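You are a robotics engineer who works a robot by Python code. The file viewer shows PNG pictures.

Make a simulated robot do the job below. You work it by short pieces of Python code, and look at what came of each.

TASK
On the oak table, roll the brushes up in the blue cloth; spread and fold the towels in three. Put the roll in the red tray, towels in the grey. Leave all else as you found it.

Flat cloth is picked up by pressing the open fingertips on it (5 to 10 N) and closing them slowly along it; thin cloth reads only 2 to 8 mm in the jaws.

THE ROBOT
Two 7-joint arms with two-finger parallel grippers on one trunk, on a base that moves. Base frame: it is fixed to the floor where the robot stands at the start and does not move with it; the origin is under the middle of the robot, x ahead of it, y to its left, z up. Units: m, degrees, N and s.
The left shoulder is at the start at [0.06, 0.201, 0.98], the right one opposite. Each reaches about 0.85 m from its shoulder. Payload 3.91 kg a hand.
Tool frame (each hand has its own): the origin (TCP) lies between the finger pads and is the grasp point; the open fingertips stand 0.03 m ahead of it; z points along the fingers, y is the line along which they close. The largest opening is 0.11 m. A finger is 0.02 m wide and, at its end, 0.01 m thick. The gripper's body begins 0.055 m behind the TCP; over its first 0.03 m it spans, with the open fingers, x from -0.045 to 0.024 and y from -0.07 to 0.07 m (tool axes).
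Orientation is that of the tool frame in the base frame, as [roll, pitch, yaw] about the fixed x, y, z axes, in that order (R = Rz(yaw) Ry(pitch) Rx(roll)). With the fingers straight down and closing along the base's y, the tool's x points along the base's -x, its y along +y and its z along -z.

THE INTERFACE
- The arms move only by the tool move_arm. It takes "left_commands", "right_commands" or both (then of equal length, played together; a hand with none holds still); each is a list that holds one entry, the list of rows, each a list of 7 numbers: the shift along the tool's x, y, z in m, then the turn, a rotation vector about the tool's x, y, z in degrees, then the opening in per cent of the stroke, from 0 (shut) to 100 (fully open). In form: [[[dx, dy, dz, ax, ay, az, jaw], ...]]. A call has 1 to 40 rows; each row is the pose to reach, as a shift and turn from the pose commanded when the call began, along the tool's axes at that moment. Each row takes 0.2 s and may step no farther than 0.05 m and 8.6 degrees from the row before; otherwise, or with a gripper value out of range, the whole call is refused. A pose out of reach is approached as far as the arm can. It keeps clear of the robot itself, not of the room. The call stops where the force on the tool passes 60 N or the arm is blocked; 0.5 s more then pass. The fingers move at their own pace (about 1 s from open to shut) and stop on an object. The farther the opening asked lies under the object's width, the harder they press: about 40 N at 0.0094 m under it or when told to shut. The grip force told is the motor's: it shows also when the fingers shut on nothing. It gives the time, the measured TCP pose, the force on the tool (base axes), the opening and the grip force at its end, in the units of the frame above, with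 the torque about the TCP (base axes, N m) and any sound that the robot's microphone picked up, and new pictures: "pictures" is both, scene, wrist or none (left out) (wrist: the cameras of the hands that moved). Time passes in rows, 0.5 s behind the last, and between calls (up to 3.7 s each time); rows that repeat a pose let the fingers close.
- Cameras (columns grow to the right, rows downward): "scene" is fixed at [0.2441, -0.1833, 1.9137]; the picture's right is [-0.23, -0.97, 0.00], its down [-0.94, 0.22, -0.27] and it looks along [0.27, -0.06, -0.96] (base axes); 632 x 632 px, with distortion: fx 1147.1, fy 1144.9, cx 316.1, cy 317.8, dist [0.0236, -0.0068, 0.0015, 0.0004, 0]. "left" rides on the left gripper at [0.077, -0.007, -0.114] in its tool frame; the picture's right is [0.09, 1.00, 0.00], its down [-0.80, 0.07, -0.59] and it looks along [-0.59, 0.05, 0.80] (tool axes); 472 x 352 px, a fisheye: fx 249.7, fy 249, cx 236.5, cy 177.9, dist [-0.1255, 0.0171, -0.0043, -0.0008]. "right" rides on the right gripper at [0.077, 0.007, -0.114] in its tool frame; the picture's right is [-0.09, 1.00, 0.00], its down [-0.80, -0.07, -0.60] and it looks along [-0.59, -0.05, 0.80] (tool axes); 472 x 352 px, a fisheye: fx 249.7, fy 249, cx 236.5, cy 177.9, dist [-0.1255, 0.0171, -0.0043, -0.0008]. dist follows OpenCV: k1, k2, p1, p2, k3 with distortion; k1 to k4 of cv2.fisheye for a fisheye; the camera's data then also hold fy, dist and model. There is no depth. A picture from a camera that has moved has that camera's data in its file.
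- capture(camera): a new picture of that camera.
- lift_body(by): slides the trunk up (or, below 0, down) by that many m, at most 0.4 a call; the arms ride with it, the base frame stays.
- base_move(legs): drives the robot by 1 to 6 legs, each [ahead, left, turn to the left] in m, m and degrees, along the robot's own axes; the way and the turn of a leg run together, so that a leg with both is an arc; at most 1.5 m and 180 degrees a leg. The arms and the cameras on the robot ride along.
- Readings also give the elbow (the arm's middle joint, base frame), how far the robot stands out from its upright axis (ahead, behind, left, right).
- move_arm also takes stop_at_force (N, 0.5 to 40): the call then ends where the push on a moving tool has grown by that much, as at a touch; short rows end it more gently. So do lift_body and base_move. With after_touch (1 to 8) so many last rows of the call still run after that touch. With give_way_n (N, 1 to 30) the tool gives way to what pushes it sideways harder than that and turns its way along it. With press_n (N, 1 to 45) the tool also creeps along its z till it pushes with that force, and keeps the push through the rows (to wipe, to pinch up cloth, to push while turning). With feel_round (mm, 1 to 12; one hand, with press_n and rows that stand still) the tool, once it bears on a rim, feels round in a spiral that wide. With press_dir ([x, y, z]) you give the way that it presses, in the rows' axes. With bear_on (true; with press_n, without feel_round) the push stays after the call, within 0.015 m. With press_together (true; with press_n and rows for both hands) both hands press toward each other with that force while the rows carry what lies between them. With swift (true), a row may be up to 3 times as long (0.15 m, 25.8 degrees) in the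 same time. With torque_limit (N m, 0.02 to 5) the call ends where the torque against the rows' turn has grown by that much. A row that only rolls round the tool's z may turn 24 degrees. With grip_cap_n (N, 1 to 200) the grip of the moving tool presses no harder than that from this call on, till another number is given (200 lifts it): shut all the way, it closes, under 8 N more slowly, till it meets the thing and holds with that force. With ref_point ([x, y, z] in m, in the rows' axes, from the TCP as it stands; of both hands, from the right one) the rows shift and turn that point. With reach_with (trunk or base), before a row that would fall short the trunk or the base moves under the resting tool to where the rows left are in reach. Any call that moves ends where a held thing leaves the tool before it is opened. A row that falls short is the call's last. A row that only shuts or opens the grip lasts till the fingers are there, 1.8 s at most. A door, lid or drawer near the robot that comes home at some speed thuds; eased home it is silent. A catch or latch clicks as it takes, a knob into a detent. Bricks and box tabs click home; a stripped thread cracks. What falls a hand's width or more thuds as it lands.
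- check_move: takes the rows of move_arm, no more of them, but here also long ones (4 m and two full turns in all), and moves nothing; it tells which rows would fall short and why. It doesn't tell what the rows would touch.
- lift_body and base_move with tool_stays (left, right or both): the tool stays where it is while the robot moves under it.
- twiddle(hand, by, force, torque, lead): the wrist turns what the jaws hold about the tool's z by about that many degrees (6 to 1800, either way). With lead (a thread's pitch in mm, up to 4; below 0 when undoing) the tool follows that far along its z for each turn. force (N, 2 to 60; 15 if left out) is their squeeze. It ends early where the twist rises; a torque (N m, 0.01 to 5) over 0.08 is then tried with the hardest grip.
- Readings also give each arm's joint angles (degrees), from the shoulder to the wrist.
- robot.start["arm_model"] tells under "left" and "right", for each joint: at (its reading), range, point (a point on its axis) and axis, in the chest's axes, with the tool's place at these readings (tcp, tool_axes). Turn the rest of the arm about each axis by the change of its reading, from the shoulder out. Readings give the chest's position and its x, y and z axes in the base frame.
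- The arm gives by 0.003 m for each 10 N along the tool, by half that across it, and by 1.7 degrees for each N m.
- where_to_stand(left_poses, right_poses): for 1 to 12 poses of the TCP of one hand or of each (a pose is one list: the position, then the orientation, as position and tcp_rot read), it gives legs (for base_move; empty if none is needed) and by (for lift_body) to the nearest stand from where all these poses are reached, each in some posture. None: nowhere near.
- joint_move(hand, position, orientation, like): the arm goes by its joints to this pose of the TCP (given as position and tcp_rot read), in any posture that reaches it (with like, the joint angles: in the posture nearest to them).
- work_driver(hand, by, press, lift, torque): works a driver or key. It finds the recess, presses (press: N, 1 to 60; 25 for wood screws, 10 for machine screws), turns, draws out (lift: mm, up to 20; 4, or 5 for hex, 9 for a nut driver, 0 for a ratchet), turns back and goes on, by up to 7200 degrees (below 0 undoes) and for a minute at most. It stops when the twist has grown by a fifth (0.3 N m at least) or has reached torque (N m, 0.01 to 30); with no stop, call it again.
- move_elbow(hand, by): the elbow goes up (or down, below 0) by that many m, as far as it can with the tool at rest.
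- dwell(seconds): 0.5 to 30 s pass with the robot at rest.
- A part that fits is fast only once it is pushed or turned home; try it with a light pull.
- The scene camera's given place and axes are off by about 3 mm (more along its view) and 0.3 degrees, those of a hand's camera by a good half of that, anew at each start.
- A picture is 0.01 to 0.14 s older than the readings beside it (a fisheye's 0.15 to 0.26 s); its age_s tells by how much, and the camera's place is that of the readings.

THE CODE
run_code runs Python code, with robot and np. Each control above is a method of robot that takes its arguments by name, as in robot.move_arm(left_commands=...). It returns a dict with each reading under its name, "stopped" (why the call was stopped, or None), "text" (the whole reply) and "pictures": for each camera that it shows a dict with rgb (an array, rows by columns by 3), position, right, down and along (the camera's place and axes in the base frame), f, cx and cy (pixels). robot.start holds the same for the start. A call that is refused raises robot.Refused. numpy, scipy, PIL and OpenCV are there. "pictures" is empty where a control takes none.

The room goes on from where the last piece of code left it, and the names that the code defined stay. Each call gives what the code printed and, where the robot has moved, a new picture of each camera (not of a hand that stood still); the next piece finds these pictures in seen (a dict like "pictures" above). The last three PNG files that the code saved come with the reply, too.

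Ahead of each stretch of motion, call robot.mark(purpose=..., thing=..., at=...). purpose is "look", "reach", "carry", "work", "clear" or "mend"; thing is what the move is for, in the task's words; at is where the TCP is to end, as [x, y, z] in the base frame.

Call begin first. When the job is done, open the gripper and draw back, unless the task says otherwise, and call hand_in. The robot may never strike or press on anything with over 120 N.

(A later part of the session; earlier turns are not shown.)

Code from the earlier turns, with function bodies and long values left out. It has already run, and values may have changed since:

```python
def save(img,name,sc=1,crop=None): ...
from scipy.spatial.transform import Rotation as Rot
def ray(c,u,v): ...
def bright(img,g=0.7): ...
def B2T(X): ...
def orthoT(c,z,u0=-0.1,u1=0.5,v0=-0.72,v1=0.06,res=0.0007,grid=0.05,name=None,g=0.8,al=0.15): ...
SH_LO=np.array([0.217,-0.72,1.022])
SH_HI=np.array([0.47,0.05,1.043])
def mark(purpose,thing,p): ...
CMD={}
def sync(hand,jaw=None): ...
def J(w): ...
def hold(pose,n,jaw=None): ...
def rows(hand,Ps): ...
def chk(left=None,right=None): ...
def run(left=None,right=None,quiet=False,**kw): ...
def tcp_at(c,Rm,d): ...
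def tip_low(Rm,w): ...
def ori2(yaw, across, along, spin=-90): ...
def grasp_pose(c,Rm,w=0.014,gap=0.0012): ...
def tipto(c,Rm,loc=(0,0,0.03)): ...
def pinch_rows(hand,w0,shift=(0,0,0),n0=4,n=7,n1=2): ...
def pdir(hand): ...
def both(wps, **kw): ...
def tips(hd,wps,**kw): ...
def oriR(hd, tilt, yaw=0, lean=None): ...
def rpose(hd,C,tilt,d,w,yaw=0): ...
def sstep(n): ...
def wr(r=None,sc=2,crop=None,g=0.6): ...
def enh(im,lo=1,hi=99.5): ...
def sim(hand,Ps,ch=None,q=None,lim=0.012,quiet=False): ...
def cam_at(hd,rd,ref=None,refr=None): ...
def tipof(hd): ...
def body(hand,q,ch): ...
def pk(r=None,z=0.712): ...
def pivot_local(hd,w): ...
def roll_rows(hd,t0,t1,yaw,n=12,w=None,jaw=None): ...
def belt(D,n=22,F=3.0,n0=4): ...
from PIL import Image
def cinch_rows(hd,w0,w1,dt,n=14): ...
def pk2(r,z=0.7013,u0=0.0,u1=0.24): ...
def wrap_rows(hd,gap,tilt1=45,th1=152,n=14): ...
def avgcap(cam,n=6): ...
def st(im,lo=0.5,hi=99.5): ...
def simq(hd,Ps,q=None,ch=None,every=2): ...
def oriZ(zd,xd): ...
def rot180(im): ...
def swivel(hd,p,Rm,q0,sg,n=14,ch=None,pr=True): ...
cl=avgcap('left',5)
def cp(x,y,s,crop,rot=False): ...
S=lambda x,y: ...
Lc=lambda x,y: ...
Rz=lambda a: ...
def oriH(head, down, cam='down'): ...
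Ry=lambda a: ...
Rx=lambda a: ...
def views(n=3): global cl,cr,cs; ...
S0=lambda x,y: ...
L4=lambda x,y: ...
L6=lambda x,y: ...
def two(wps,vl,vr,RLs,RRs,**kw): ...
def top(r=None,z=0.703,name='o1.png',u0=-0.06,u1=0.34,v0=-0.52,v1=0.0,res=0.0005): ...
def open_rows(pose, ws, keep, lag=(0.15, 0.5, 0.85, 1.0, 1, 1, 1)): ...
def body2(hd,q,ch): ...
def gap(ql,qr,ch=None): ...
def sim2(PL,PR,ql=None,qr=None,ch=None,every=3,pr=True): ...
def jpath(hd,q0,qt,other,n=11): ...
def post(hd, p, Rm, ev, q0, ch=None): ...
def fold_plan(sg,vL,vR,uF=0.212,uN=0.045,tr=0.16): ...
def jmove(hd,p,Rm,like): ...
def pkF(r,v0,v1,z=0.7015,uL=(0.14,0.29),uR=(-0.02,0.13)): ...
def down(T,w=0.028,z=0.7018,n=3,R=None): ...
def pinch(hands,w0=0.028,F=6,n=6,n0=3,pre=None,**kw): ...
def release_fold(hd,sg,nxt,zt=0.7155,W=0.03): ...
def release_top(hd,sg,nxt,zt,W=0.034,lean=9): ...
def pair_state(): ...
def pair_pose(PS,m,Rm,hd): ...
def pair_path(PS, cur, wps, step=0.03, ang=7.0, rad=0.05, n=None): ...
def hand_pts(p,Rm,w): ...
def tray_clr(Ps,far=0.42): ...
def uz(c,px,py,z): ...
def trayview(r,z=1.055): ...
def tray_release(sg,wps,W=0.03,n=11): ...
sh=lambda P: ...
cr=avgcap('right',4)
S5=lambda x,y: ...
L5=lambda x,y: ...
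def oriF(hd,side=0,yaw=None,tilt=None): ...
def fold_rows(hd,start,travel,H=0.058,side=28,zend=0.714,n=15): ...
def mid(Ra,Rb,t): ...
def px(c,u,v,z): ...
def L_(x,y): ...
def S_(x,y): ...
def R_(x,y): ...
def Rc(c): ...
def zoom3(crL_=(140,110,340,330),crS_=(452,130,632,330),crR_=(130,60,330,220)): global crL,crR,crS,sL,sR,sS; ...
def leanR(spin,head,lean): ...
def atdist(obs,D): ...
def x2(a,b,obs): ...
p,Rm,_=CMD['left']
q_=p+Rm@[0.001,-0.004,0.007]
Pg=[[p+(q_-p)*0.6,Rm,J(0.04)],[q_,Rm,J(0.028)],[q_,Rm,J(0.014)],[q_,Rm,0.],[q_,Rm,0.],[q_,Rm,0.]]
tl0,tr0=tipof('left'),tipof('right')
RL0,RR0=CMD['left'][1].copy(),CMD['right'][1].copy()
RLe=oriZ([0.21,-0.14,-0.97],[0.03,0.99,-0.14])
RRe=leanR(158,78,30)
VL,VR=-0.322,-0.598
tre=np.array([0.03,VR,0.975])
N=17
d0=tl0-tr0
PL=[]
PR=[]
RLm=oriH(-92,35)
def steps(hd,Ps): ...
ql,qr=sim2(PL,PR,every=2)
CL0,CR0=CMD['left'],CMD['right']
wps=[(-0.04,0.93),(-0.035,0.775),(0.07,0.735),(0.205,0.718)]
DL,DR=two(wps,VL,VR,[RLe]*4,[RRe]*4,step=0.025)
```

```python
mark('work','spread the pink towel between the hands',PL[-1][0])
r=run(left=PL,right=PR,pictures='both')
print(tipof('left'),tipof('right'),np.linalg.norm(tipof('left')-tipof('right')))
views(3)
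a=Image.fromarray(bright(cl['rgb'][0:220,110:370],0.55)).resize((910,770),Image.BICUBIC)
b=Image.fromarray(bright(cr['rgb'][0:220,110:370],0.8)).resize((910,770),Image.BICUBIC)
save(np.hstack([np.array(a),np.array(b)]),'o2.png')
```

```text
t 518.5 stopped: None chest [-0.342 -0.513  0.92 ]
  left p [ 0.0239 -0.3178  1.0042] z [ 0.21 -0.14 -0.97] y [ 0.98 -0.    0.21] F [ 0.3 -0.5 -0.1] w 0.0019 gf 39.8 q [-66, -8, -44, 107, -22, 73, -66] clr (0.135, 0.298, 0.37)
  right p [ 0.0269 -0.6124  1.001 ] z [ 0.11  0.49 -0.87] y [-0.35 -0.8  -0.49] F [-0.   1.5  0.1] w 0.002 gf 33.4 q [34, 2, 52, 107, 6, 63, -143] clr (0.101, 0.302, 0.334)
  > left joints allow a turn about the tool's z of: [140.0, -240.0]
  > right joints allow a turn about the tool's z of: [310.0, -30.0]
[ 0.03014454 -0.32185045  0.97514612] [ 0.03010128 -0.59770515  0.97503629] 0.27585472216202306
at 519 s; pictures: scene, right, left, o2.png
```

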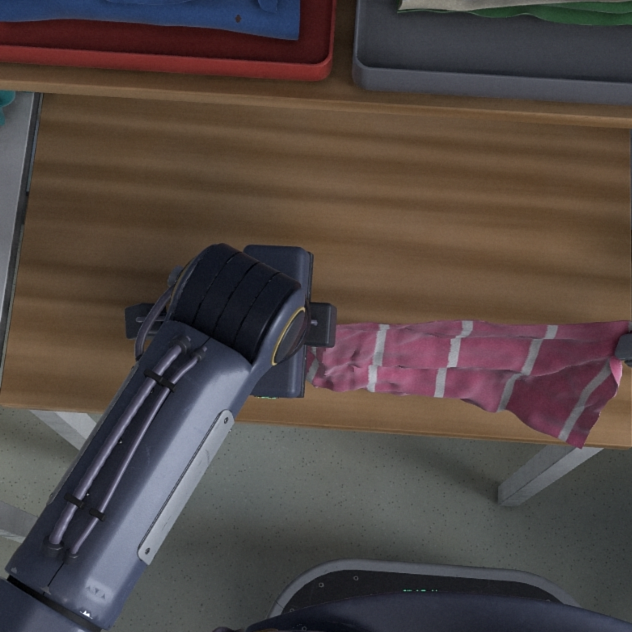

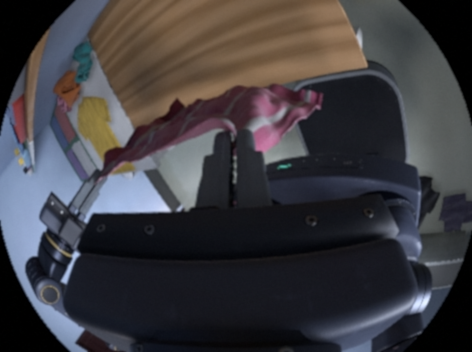

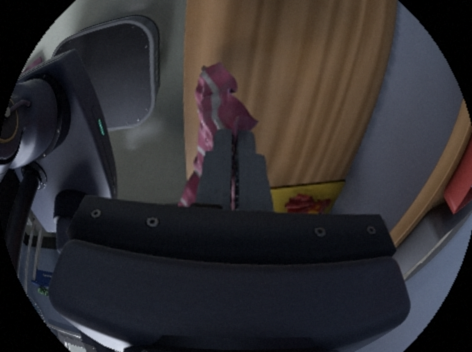

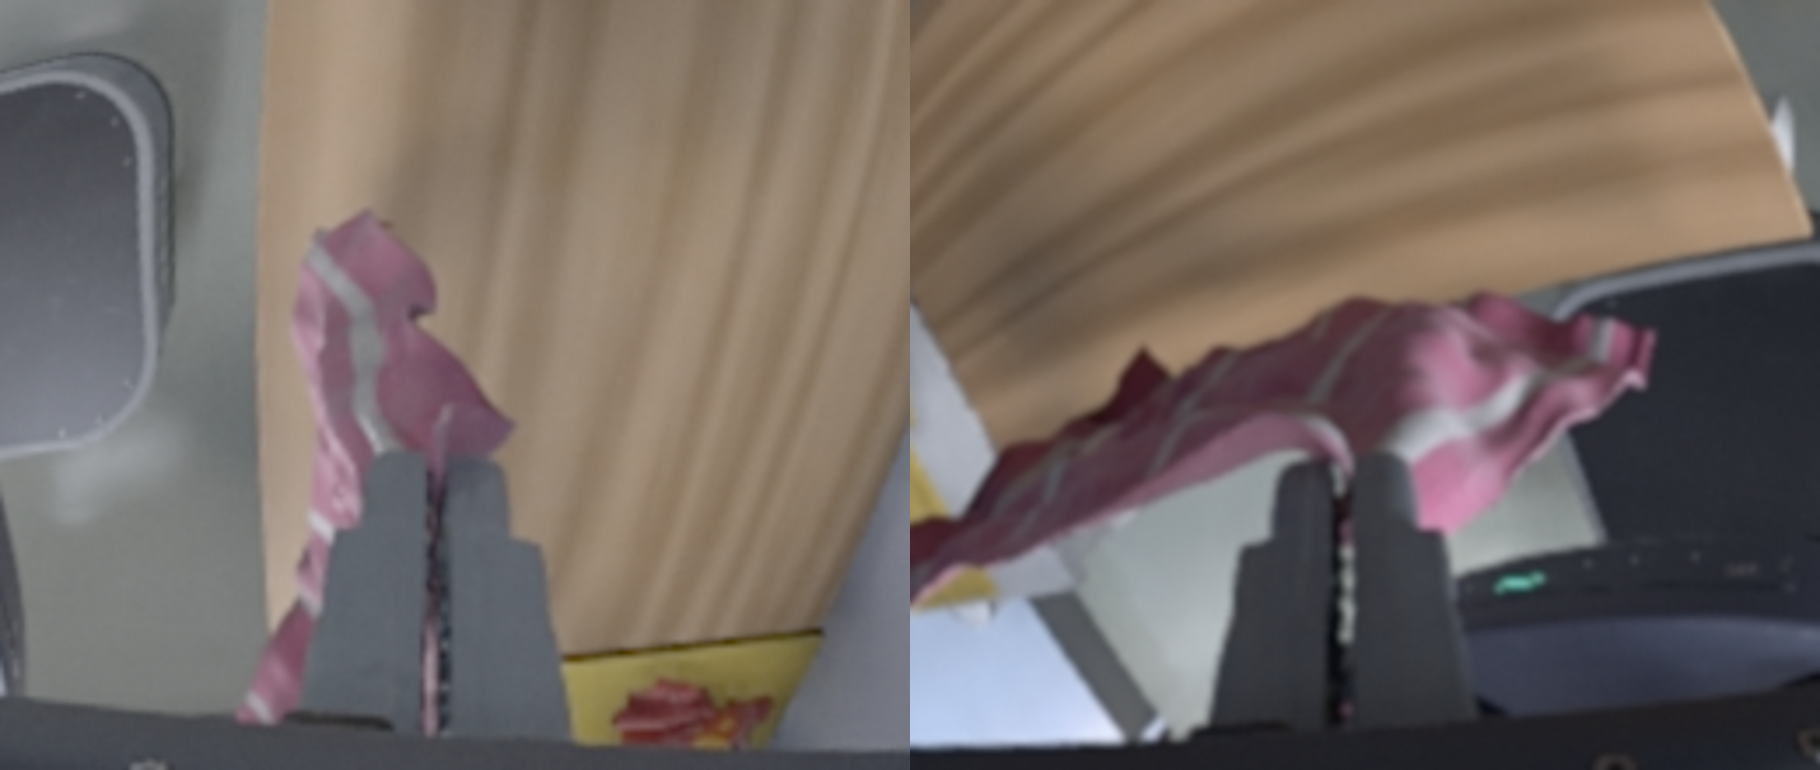

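```python
DL,DR=two(wps,VL,VR,[RLe]*4,[RRe]*4,step=0.025)
chk(DL,DR)
mark('work','spread the pink towel on the table',DL[-1][0])
r=run(left=DL,right=DR,pictures='both')
print(tipof('left'),tipof('right'))
top(r,v0=-0.72,v1=-0.25)
a=orthoT(r['pictures']['left'],0.702,u0=-0.04,u1=0.3,v0=-0.5,v1=-0.24,res=0.0004,grid=0.02,g=0.55,al=0.1)
b=orthoT(r['pictures']['right'],0.702,u0=-0.04,u1=0.3,v0=-0.70,v1=-0.44,res=0.0004,grid=0.02,g=0.7,al=0.1)
save(np.hstack([a[:, :min(a.shape[1],b.shape[1])],b]),'o2.png')
```

```text
dist 0.2759 0.276
 sim left 21 rows; min clr shelf/table/wall [0.051 0.082 0.194] at [20 20 20] err 0.0002 q [-19, 45, -30, 95, 18, 33, -108]
 sim right 21 rows; min clr shelf/table/wall [0.056 0.06  0.157] at [20 20 20] err 0.0001 q [18, 52, 28, 89, -20, 39, -145]
 check: every row is in reach
t 524.2 stopped: None chest [-0.341 -0.513  0.921]
  left p [ 0.1997 -0.3186  0.7473] z [ 0.21 -0.14 -0.97] y [ 0.98 -0.    0.21] F [-0.2 -0.5  0.2] w 0.0019 gf 39.5 q [-18, 44, -29, 96, 16, 32, -106] clr (0.051, 0.083, 0.194)
  right p [ 0.202  -0.6131  0.7442] z [ 0.11  0.49 -0.87] y [-0.35 -0.8  -0.49] F [-0.2  1.5  0.2] w 0.002 gf 32.8 q [18, 51, 29, 90, -20, 38, -145] clr (0.056, 0.061, 0.158)
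  > left joints allow a turn about the tool's z of: [120.0, -310.0]
  > right joints allow a turn about the tool's z of: [360.0, -50.0]
[ 0.20599786 -0.32291091  0.71828498] [ 0.20512252 -0.59838918  0.71823629]
at 524 s; pictures: scene, right, left, o1.png, o2.png
```

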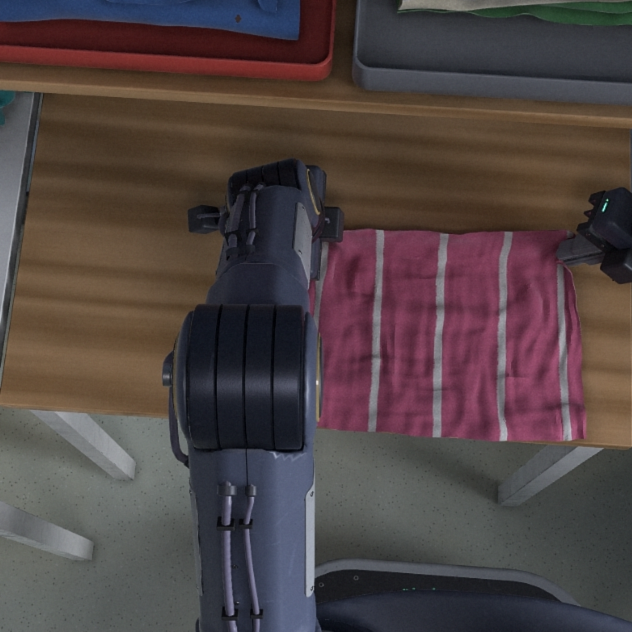

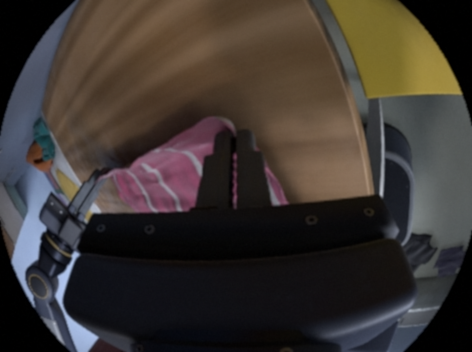

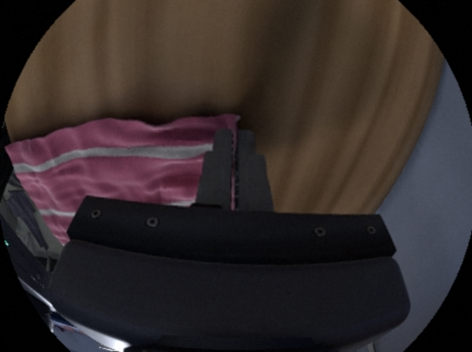

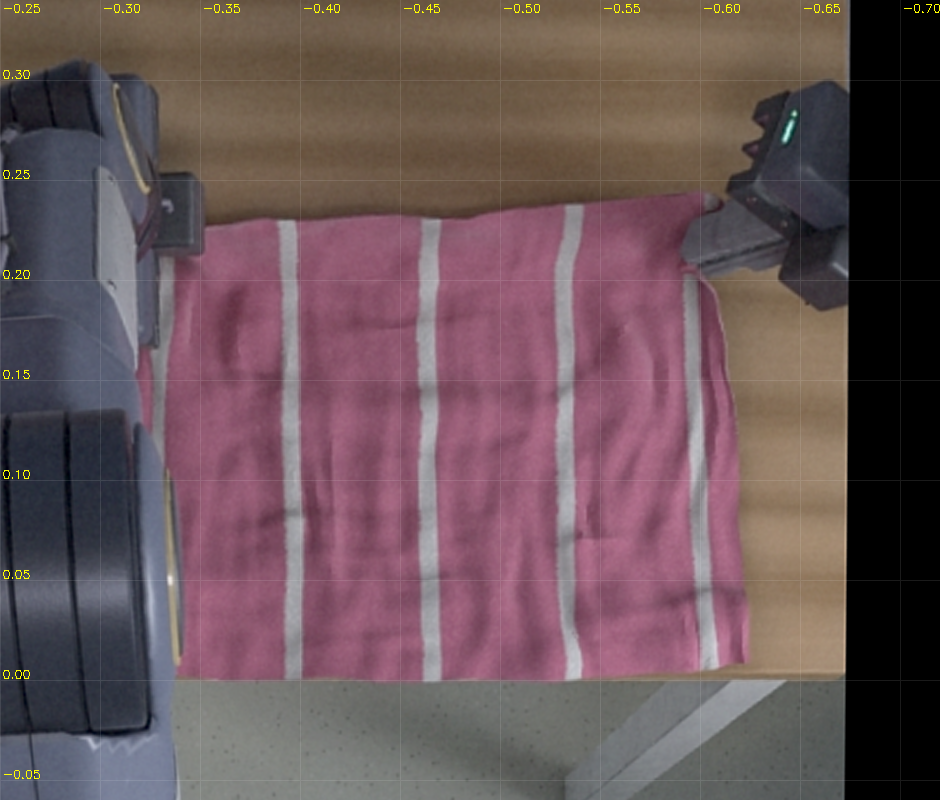

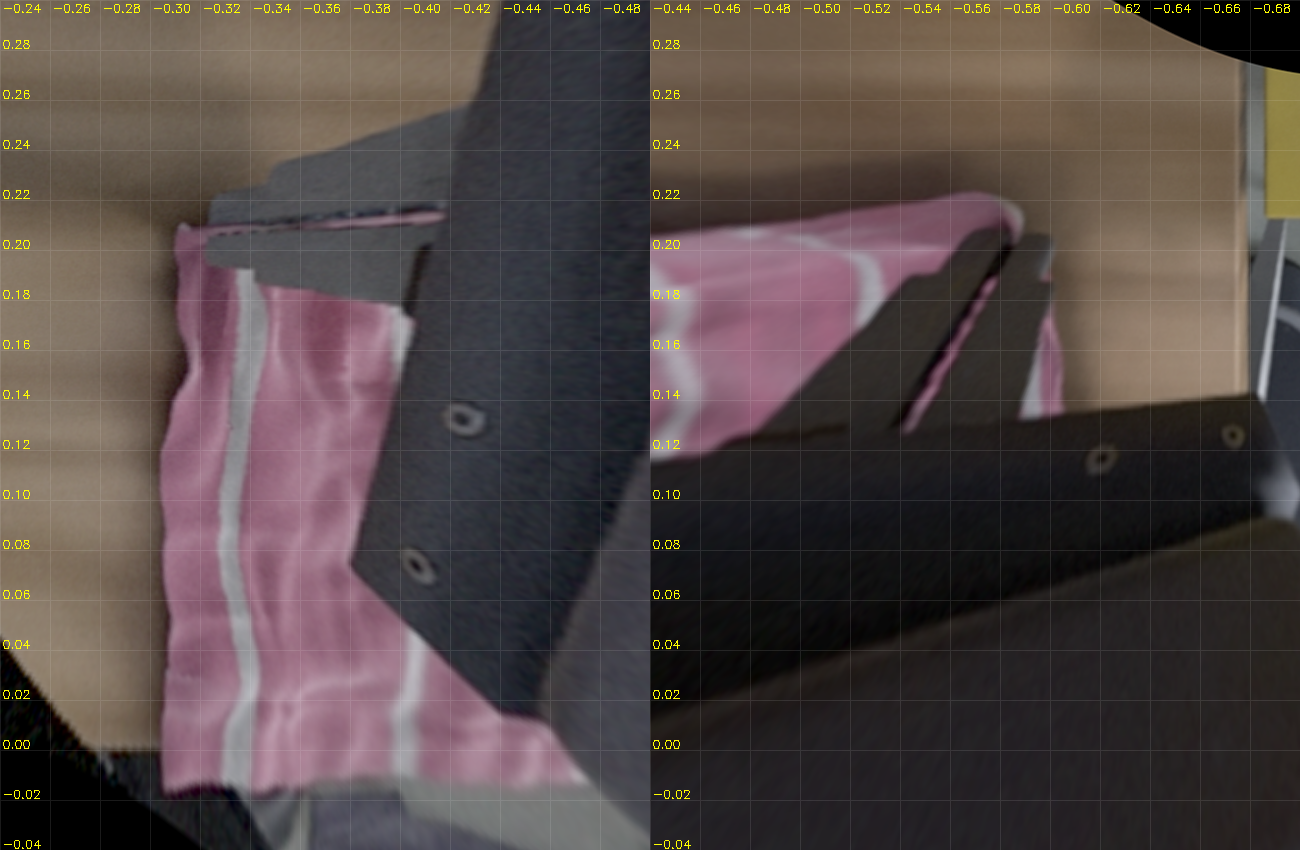

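```python
RLf=oriZ([0.22,-0.04,-0.975],[0.01,1,-0.03]); RRf=leanR(170,80,26)
AL=tips('left',[([0.236,-0.322,0.7115],RLf,0.)],n=4); AR=tips('right',[([0.223,-0.5975,0.713],RRf,0.)],n=4)
W_=0.034
BL=open_rows([AL[-1][0]+[0,0,0.002],RLf,0],(0.014,W_*0.85,W_,W_),[1,0,0])
BR=open_rows([AR[-1][0]+[0,0,0.001],RRf,0],(0.014,W_*0.85,W_,W_),[0,-1,0])
CL=tips('left',[([0.262,-0.320,0.7145],Ry(3)@RLf,None),([0.280,-0.320,0.718],Ry(9)@RLf,None),([0.280,-0.325,0.742],Ry(15)@RLf,None)],start=BL[-1],rad=0.008,step=0.02,n=7)
CR=tips('right',[([0.228,-0.622,0.7145],leanR(170,60,14),None),([0.232,-0.648,0.716],leanR(165,20,14),None),([0.20,-0.648,0.765],leanR(150,10,22),None)],start=BR[-1],rad=0.01,step=0.022,n=7)
n_=max(len(CL),len(CR)); CL+=hold(CL[-1],n_-len(CL)); CR+=hold(CR[-1],n_-len(CR))
PL,PR=AL+BL+CL,AR+BR+CR
print(steps('left',PL),steps('right',PR)); ql,qr=sim2(PL,PR); chk(PL,PR)
print([(round(float((p+Rm[:,2]*0.03)[0]),3),round(float(p[2]+tip_low(Rm,j*0.0011)),3)) for p,Rm,j in PL])
print([(round(float((p+Rm[:,2]*0.03)[1]),3),round(float(p[2]+tip_low(Rm,j*0.0011)),3)) for p,Rm,j in PR])
YW=0.; Rn=oriF('right'); pn=tipto([0.055,-0.615,0.775],Rn)
qt,e=post('right',pn,Rn,-0.76,np.array([-13,32,8,135,-97,31,111.])); print(qt.round(),e)
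jpath('right',qr,qt,ql)
```

```text
(np.float64(0.0138), np.float64(5.0)) (np.float64(0.0218), np.float64(7.7))
0 L [-19, 45, -30, 94, 15, 33, -105] (0.048, 0.081, 0.187) R [18, 52, 29, 88, -21, 40, -146] (0.053, 0.06, 0.151) gap 0.212 err 0.0001
3 L [-22, 51, -34, 89, 13, 34, -100] (0.035, 0.078, 0.164) R [15, 55, 28, 83, -25, 44, -152] (0.042, 0.059, 0.13) gap 0.201 err 0.0001
6 L [-23, 49, -34, 92, 13, 32, -100] (0.045, 0.077, 0.178) R [14, 55, 28, 82, -25, 45, -151] (0.035, 0.066, 0.128) gap 0.189 err 0.0
9 L [-22, 50, -33, 89, 13, 32, -101] (0.036, 0.076, 0.161) R [7, 51, 20, 83, -32, 45, -144] (0.028, 0.078, 0.132) gap 0.2 err 0.0002
12 L [-21, 50, -32, 88, 15, 23, -102] (0.034, 0.075, 0.14) R [-5, 40, 6, 98, -41, 32, -118] (0.043, 0.102, 0.187) gap 0.211 err 0.0
14 L [-23, 47, -32, 92, 15, 18, -102] (0.039, 0.084, 0.147) R [-9, 36, 1, 103, -43, 29, -108] (0.056, 0.115, 0.213) gap 0.206 err 0.0
 => min gap 0.186 min clr [0.028 0.059 0.127] err 0.0002
 sim left 15 rows; min clr shelf/table/wall [0.03  0.073 0.14 ] at [10 11 11] err 0.0002 q [-23, 47, -32, 92, 15, 18, -102]
 sim right 15 rows; min clr shelf/table/wall [0.028 0.059 0.127] at [9 2 7] err 0.0001 q [-9, 36, 1, 103, -43, 29, -108]
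 check: every row is in reach
[(0.212, 0.714), (0.224, 0.711), (0.233, 0.71), (0.236, 0.709), (0.234, 0.709), (0.228, 0.706), (0.222, 0.704), (0.219, 0.703), (0.227, 0.704), (0.241, 0.705), (0.256, 0.706), (0.271, 0.707), (0.28, 0.715), (0.28, 0.725), (0.28, 0.729)]
[(-0.598, 0.712), (-0.598, 0.71), (-0.598, 0.709), (-0.598, 0.709), (-0.595, 0.708), (-0.59, 0.707), (-0.585, 0.708), (-0.582, 0.71), (-0.595, 0.709), (-0.617, 0.708), (-0.638, 0.709), (-0.648, 0.721), (-0.648, 0.737), (-0.648, 0.751), (-0.648, 0.756)]
[-28.  23.  -2. 131. -69.  29.  84.] 0.0001972596669070111
0.0 [ 0.2   -0.648  0.765] [ 0.37  0.07 -0.93] (0.056, 0.115, 0.213) 0.206
0.1 [ 0.185 -0.642  0.767] [ 0.37  0.05 -0.93] (0.068, 0.115, 0.234) 0.198
0.2 [ 0.171 -0.636  0.768] [ 0.37  0.04 -0.93] (0.08, 0.117, 0.243) 0.197
0.3 [ 0.156 -0.632  0.769] [ 0.37  0.04 -0.93] (0.094, 0.12, 0.256) 0.202
0.4 [ 0.142 -0.628  0.771] [ 0.37  0.03 -0.93] (0.108, 0.123, 0.275) 0.212
0.5 [ 0.127 -0.624  0.772] [ 0.38  0.02 -0.93] (0.119, 0.123, 0.281) 0.221
0.6 [ 0.113 -0.621  0.773] [ 0.38  0.01 -0.92] (0.124, 0.124, 0.293) 0.215
0.7 [ 0.098 -0.619  0.774] [ 0.39  0.01 -0.92] (0.135, 0.127, 0.31) 0.205
0.8 [ 0.084 -0.617  0.774] [ 0.39  0.   -0.92] (0.153, 0.131, 0.332) 0.2
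0.9 [ 0.069 -0.616  0.775] [ 0.4   0.   -0.92] (0.177, 0.136, 0.358) 0.201
1.0 [ 0.055 -0.615  0.775] [ 0.41  0.   -0.91] (0.199, 0.143, 0.388) 0.208
at 524 s; pictures: scene
```

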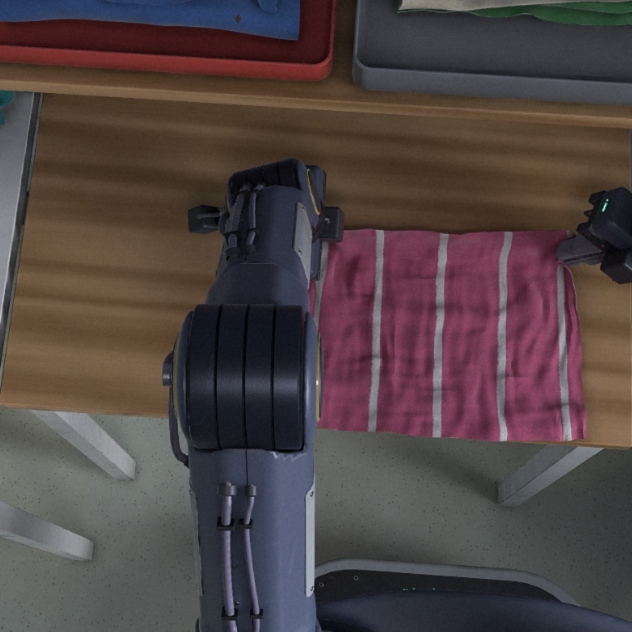

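```python
print(SH_LO,SH_HI)
BL=open_rows([AL[-1][0]+[0,0,0.0045],RLf,0],(0.014,W_*0.85,W_,W_),[1,0,0])
CL=tips('left',[([0.262,-0.320,0.7165],Ry(3)@RLf,None),([0.280,-0.320,0.719],Ry(9)@RLf,None),([0.280,-0.325,0.742],Ry(15)@RLf,None)],start=BL[-1],rad=0.008,step=0.02,n=7)
PL=AL+BL+CL
chk(PL,PR)
mark('work','spread the pink towel on the table',AL[-1][0])
r=run(left=PL,right=PR,pictures='both')
top(r,v0=-0.72,v1=-0.25)
a=orthoT(r['pictures']['left'],0.702,u0=-0.04,u1=0.3,v0=-0.5,v1=-0.24,res=0.0004,grid=0.02,g=0.55,al=0.1)
b=orthoT(r['pictures']['right'],0.702,u0=-0.04,u1=0.3,v0=-0.70,v1=-0.44,res=0.0004,grid=0.02,g=0.7,al=0.1)
save(np.hstack([a[:, :min(a.shape[1],b.shape[1])],b]),'o2.png')
```

```text
[ 0.217 -0.72   1.022] [0.47  0.05  1.043]
 sim left 15 rows; min clr shelf/table/wall [0.029 0.075 0.14 ] at [10 11 11] err 0.0002 q [-23, 47, -32, 92, 15, 18, -102]
 sim right 15 rows; min clr shelf/table/wall [0.028 0.059 0.127] at [9 2 7] err 0.0001 q [-9, 36, 1, 103, -43, 29, -108]
 check: every row is in reach
t 527.7 stopped: None chest [-0.341 -0.513  0.922]
  left p [ 0.2654 -0.3235  0.7686] z [ 0.47 -0.04 -0.88] y [ 0.88 -0.    0.47] F [ 0.3 -0.3  0. ] w 0.0339 gf 0.0 q [-23, 47, -32, 92, 15, 17, -103] clr (0.042, 0.084, 0.15)
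  right p [ 0.1891 -0.6499  0.7926] z [ 0.37  0.07 -0.93] y [-0.45 -0.86 -0.24] F [0.4 1.4 0.1] w 0.0335 gf 0.1 q [-9, 36, 2, 103, -44, 29, -107] clr (0.056, 0.116, 0.214)
  > left joints allow a turn about the tool's z of: [130.0, -310.0]
  > right joints allow a turn about the tool's z of: [360.0, -80.0]
at 528 s; pictures: scene, right, left, o1.png, o2.png
```

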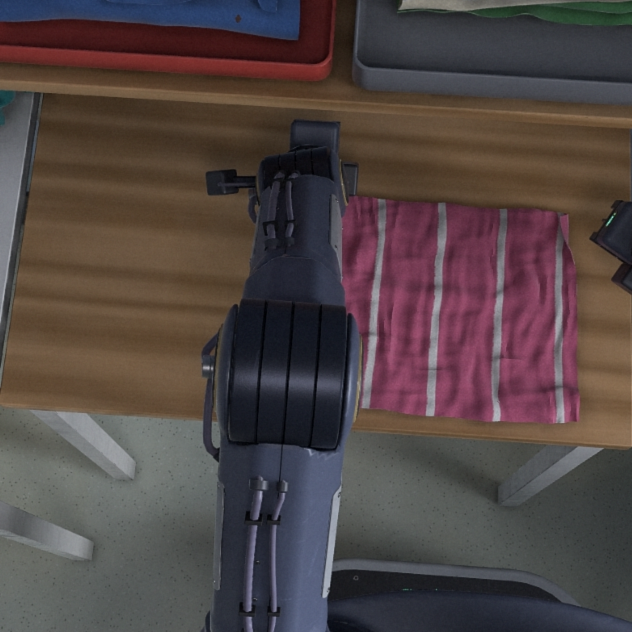

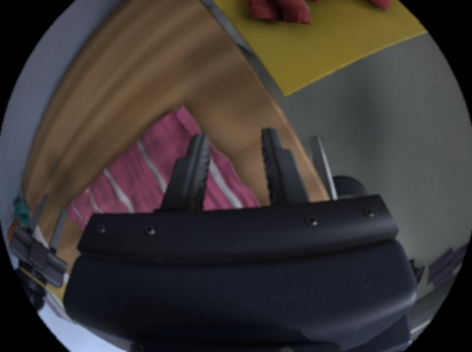

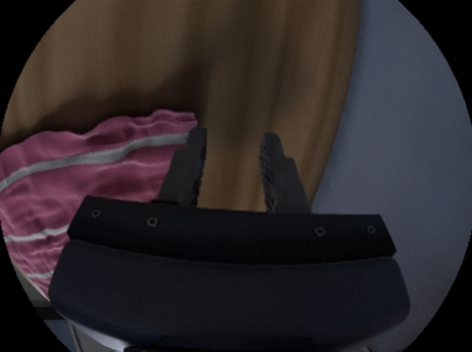

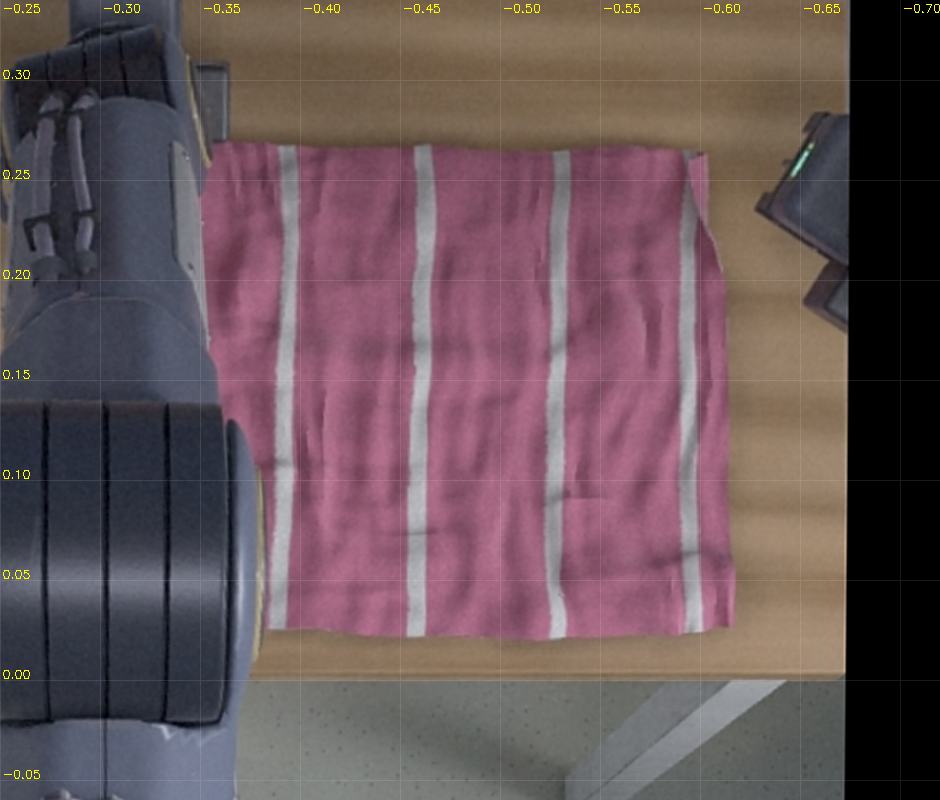

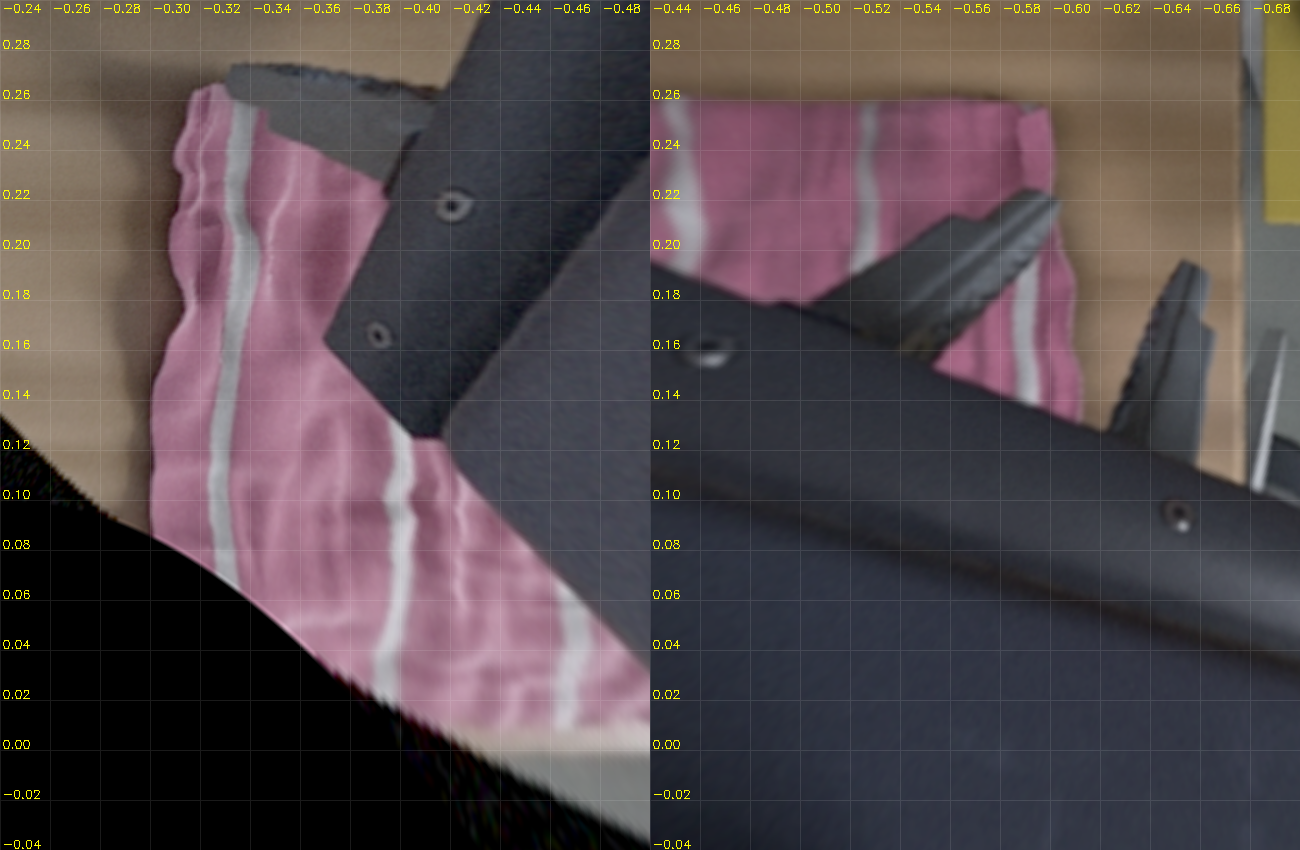

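```python
YW=-1.0; Rn=oriF('right'); pn=tipto([0.058,-0.607,0.765],Rn)
qt,e=post('right',pn,Rn,-0.78,np.array([-13,32,8,135,-97,31,111.])); print(qt.round(),e)
mark('reach','pink towel: right edge',tipto([0.058,-0.607,0.705],Rn))
r=jmove('right',pn,Rn,qt)
RLo=oriF('left')
PL=tips('left',[([0.245,-0.42,0.748],mid(CMD['left'][1],RLo,0.45),J(0.03)),([0.215,-0.56,0.742],mid(CMD['left'][1],RLo,0.92),J(0.029)),([0.212,-0.601,0.724],RLo,J(0.029))],step=0.034)
PR=tips('right',[([0.058,-0.607,0.722],Rn,J(0.029))],n=len(PL))
print(len(PL)); sim2(PL,PR); chk(PL,PR)
```

```text
[-17.  27.  12. 130. -77.  34.  93.] 1.8210963325749645e-05
t 532.2 stopped: None chest [-0.341 -0.513  0.921]
  right p [ 0.0456 -0.6066  0.792 ] z [ 0.41 -0.01 -0.91] y [ 0.02  1.   -0.  ] F [0.5 1.2 0.2] w 0.0335 gf 0.1 q [-17, 27, 11, 130, -77, 34, 93] clr (0.199, 0.133, 0.386)
14
0 L [-24, 47, -31, 92, 13, 18, -104] (0.042, 0.085, 0.149) R [-17, 27, 11, 130, -77, 34, 93] (0.197, 0.13, 0.384) gap 0.192 err 0.0001
3 L [-29, 48, -30, 94, 5, 20, -113] (0.042, 0.088, 0.162) R [-17, 29, 10, 130, -81, 33, 97] (0.199, 0.12, 0.384) gap 0.152 err 0.0001
6 L [-36, 50, -28, 93, -3, 24, -121] (0.044, 0.093, 0.184) R [-18, 31, 9, 131, -85, 32, 101] (0.201, 0.11, 0.384) gap 0.111 err 0.0001
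9 L [-41, 55, -25, 88, -9, 30, -128] (0.044, 0.099, 0.18) R [-18, 33, 8, 131, -89, 31, 105] (0.204, 0.1, 0.384) gap 0.077 err 0.0001
12 L [-46, 62, -21, 79, -14, 37, -136] (0.055, 0.093, 0.183) R [-18, 34, 7, 131, -93, 31, 109] (0.207, 0.091, 0.384) gap 0.032 err 0.0001
13 L [-46, 64, -21, 77, -14, 37, -136] (0.058, 0.09, 0.183) R [-18, 34, 7, 131, -94, 31, 109] (0.208, 0.09, 0.384) gap 0.027 err 0.0001
 => min gap 0.027 min clr [0.042 0.085 0.149] err 0.0001
 sim left 14 rows; min clr shelf/table/wall [0.042 0.085 0.149] at [0 0 0] err 0.0001 q [-46, 64, -21, 77, -14, 37, -136]
 sim right 14 rows; min clr shelf/table/wall [0.197 0.09  0.384] at [ 0 13  0] err 0.0001 q [-18, 34, 7, 131, -94, 31, 109]
 check: every row is in reach
at 532 s; pictures: scene, right
```

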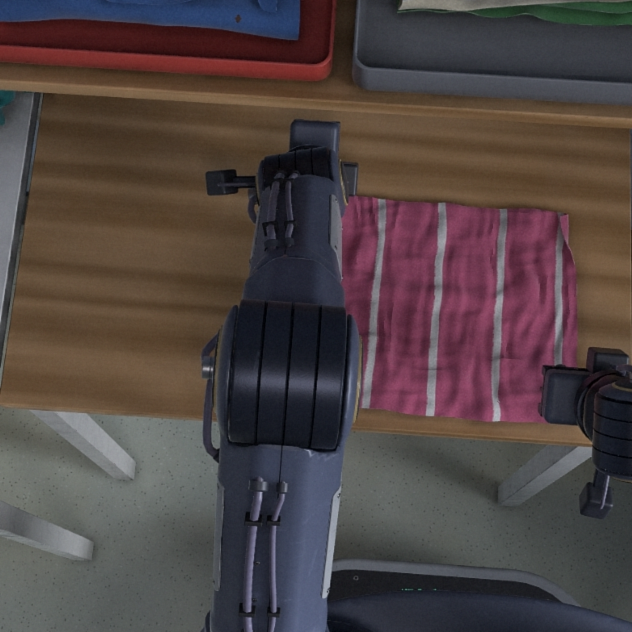

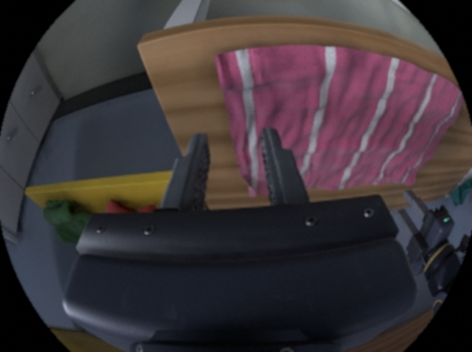

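```python
mark('reach','pink towel: right edge',PL[-1][0])
r=run(left=PL,right=PR,pictures='both')
top(r,v0=-0.72,v1=-0.25)
pkF(r,-0.68,-0.42)
```

```text
t 535.5 stopped: None chest [-0.341 -0.514  0.92 ]
  left p [ 0.2034 -0.6011  0.7526] z [ 0.32 -0.   -0.95] y [-0.01 -1.   -0.  ] F [ 0.3 -0.1  0.3] w 0.0309 gf 0.0 q [-46, 63, -21, 77, -13, 38, -136] clr (0.056, 0.091, 0.183)
  right p [ 0.0457 -0.6081  0.7497] z [ 0.41 -0.   -0.91] y [0.02 1.   0.01] F [0.4 1.2 0.5] w 0.0305 gf 0.0 q [-18, 34, 7, 132, -93, 31, 109] clr (0.209, 0.091, 0.386)
  > left joints allow a turn about the tool's z of: [60.0, -170.0]
  > right joints allow a turn about the tool's z of: [60.0, -280.0]
at 535 s; pictures: scene, right, left, o1.png, o2.png
```

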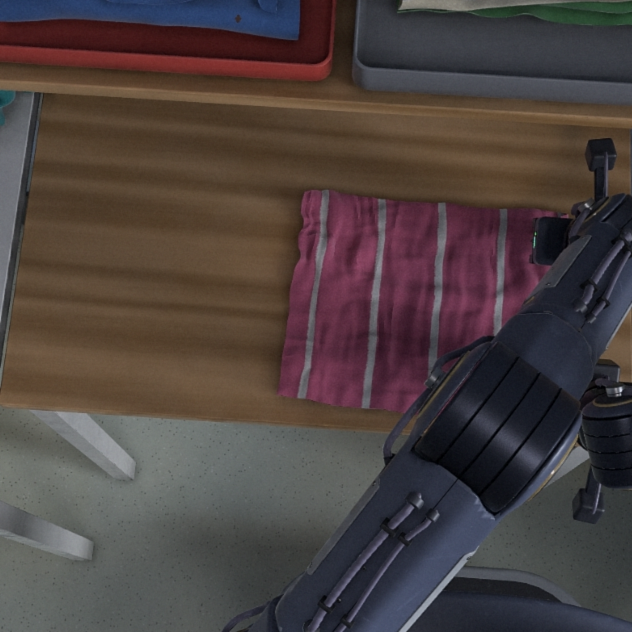

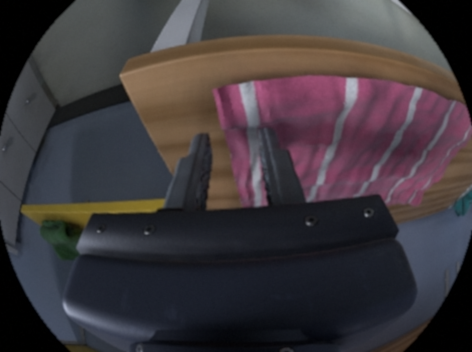

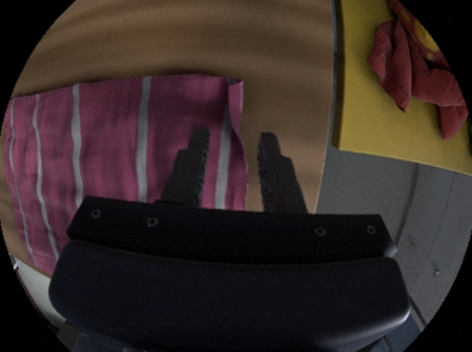

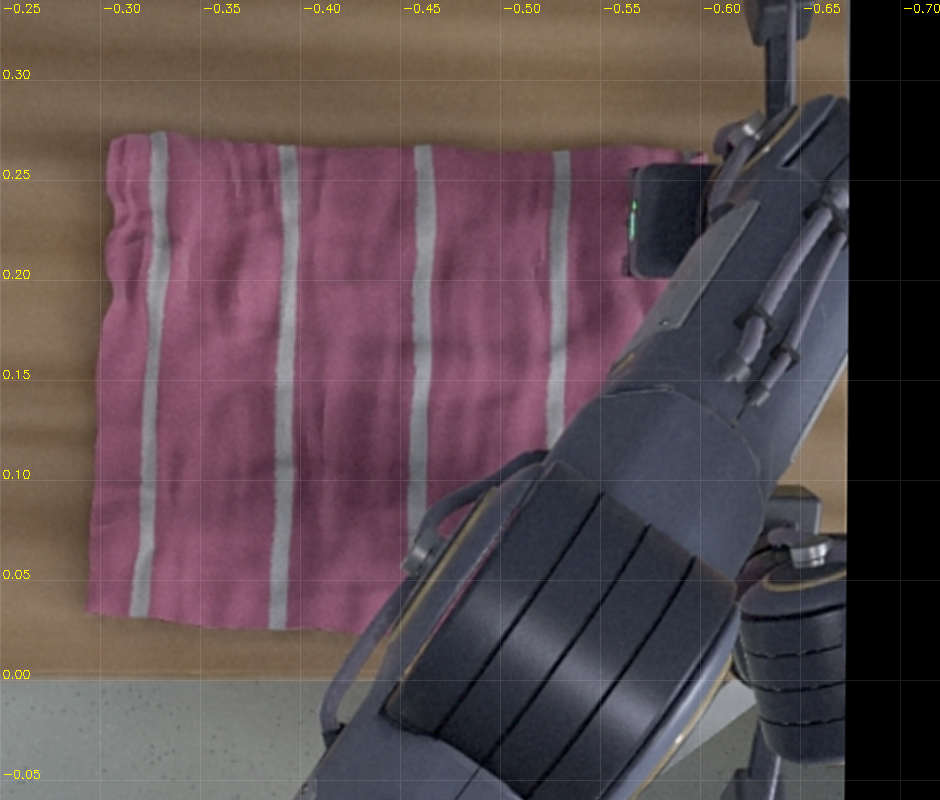

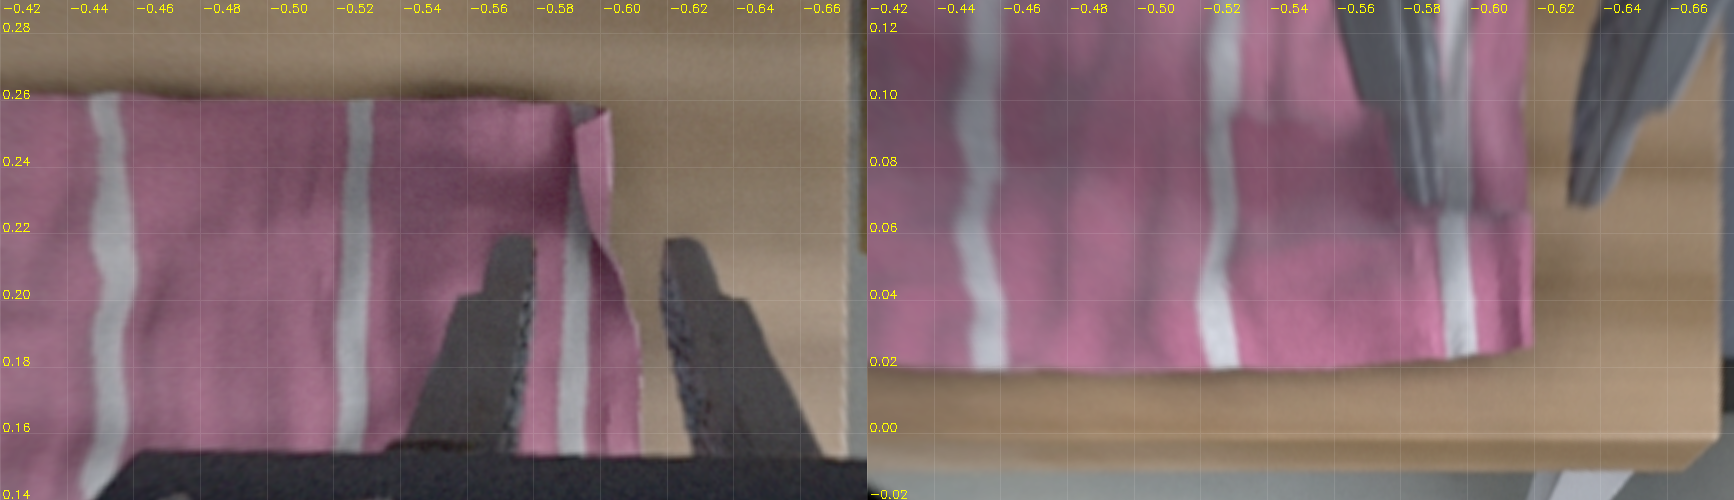

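```python
T={'left':(0.216,-0.6005),'right':(0.060,-0.607)}
PP=down(T,w=0.029,n=3,R={'left':oriF('left'),'right':oriF('right')})
mark('reach','pink towel: pinch right edge',PP['left'][-1][0])
r=pinch(('left','right'),w0=0.029,F=6,n=6,pre=PP,pictures='both')
pkF(r,-0.68,-0.42); top(r,v0=-0.72,v1=-0.25)
print(tipof('left'),tipof('right'))
PL=fold_rows('left',CMD['left'],0.165,H=0.057,zend=0.714); PR=fold_rows('right',CMD['right'],0.170,H=0.057,zend=0.714)
sim2(PL,PR); chk(PL,PR)
```

```text
t 549.7 stopped: None chest [-0.342 -0.514  0.92 ]
  left p [ 0.2077 -0.6005  0.7325] z [ 0.33 -0.01 -0.94] y [-0.02 -1.    0.  ] F [-0.5  0.   6.2] w 0.0021 gf 40.0 q [-45, 66, -21, 77, -14, 35, -136] clr (0.071, 0.07, 0.18)
  right p [ 0.0494 -0.606   0.7326] z [ 0.41 -0.01 -0.91] y [0.02 1.   0.  ] F [1.2 1.2 4.3] w 0.0063 gf 28.9 q [-17, 38, 7, 131, -100, 31, 115] clr (0.212, 0.074, 0.382)
  > left joints allow a turn about the tool's z of: [60.0, -160.0]
  > right joints allow a turn about the tool's z of: [60.0, -360.0]
[ 0.21796343 -0.60078494  0.70240258] [ 0.06168148 -0.60637696  0.70407593]
0 L [-45, 65, -20, 77, -14, 36, -136] (0.066, 0.075, 0.178) R [-17, 37, 7, 130, -97, 31, 112] (0.208, 0.079, 0.38) gap 0.027 err 0.0
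3 L [-42, 57, -19, 81, -14, 35, -140] (0.04, 0.107, 0.177) R [-23, 34, 10, 126, -79, 38, 99] (0.196, 0.111, 0.38) gap 0.024 err 0.0
6 L [-32, 48, -13, 90, -11, 29, -149] (0.035, 0.116, 0.176) R [-31, 41, 14, 116, -69, 53, 94] (0.192, 0.119, 0.379) gap 0.025 err 0.0
9 L [-16, 43, -4, 95, -8, 24, -161] (0.046, 0.097, 0.175) R [-39, 52, 15, 104, -65, 64, 93] (0.193, 0.101, 0.378) gap 0.027 err 0.0
12 L [3, 44, 10, 98, -8, 19, -170] (0.071, 0.057, 0.174) R [-44, 63, 14, 93, -63, 71, 92] (0.204, 0.06, 0.377) gap 0.033 err 0.0
14 L [10, 47, 16, 98, -11, 17, -170] (0.082, 0.039, 0.174) R [-45, 67, 13, 90, -64, 72, 91] (0.212, 0.041, 0.377) gap 0.036 err 0.0001
 => min gap 0.024 min clr [0.035 0.039 0.174] err 0.0001
 sim left 15 rows; min clr shelf/table/wall [0.035 0.039 0.174] at [ 5 14 10] err 0.0 q [10, 47, 16, 98, -11, 17, -170]
 sim right 15 rows; min clr shelf/table/wall [0.191 0.041 0.377] at [ 7 14 10] err 0.0001 q [-45, 67, 13, 90, -64, 72, 91]
 check: every row is in reach
at 550 s; pictures: scene, right, left, o2.png, o1.png
```

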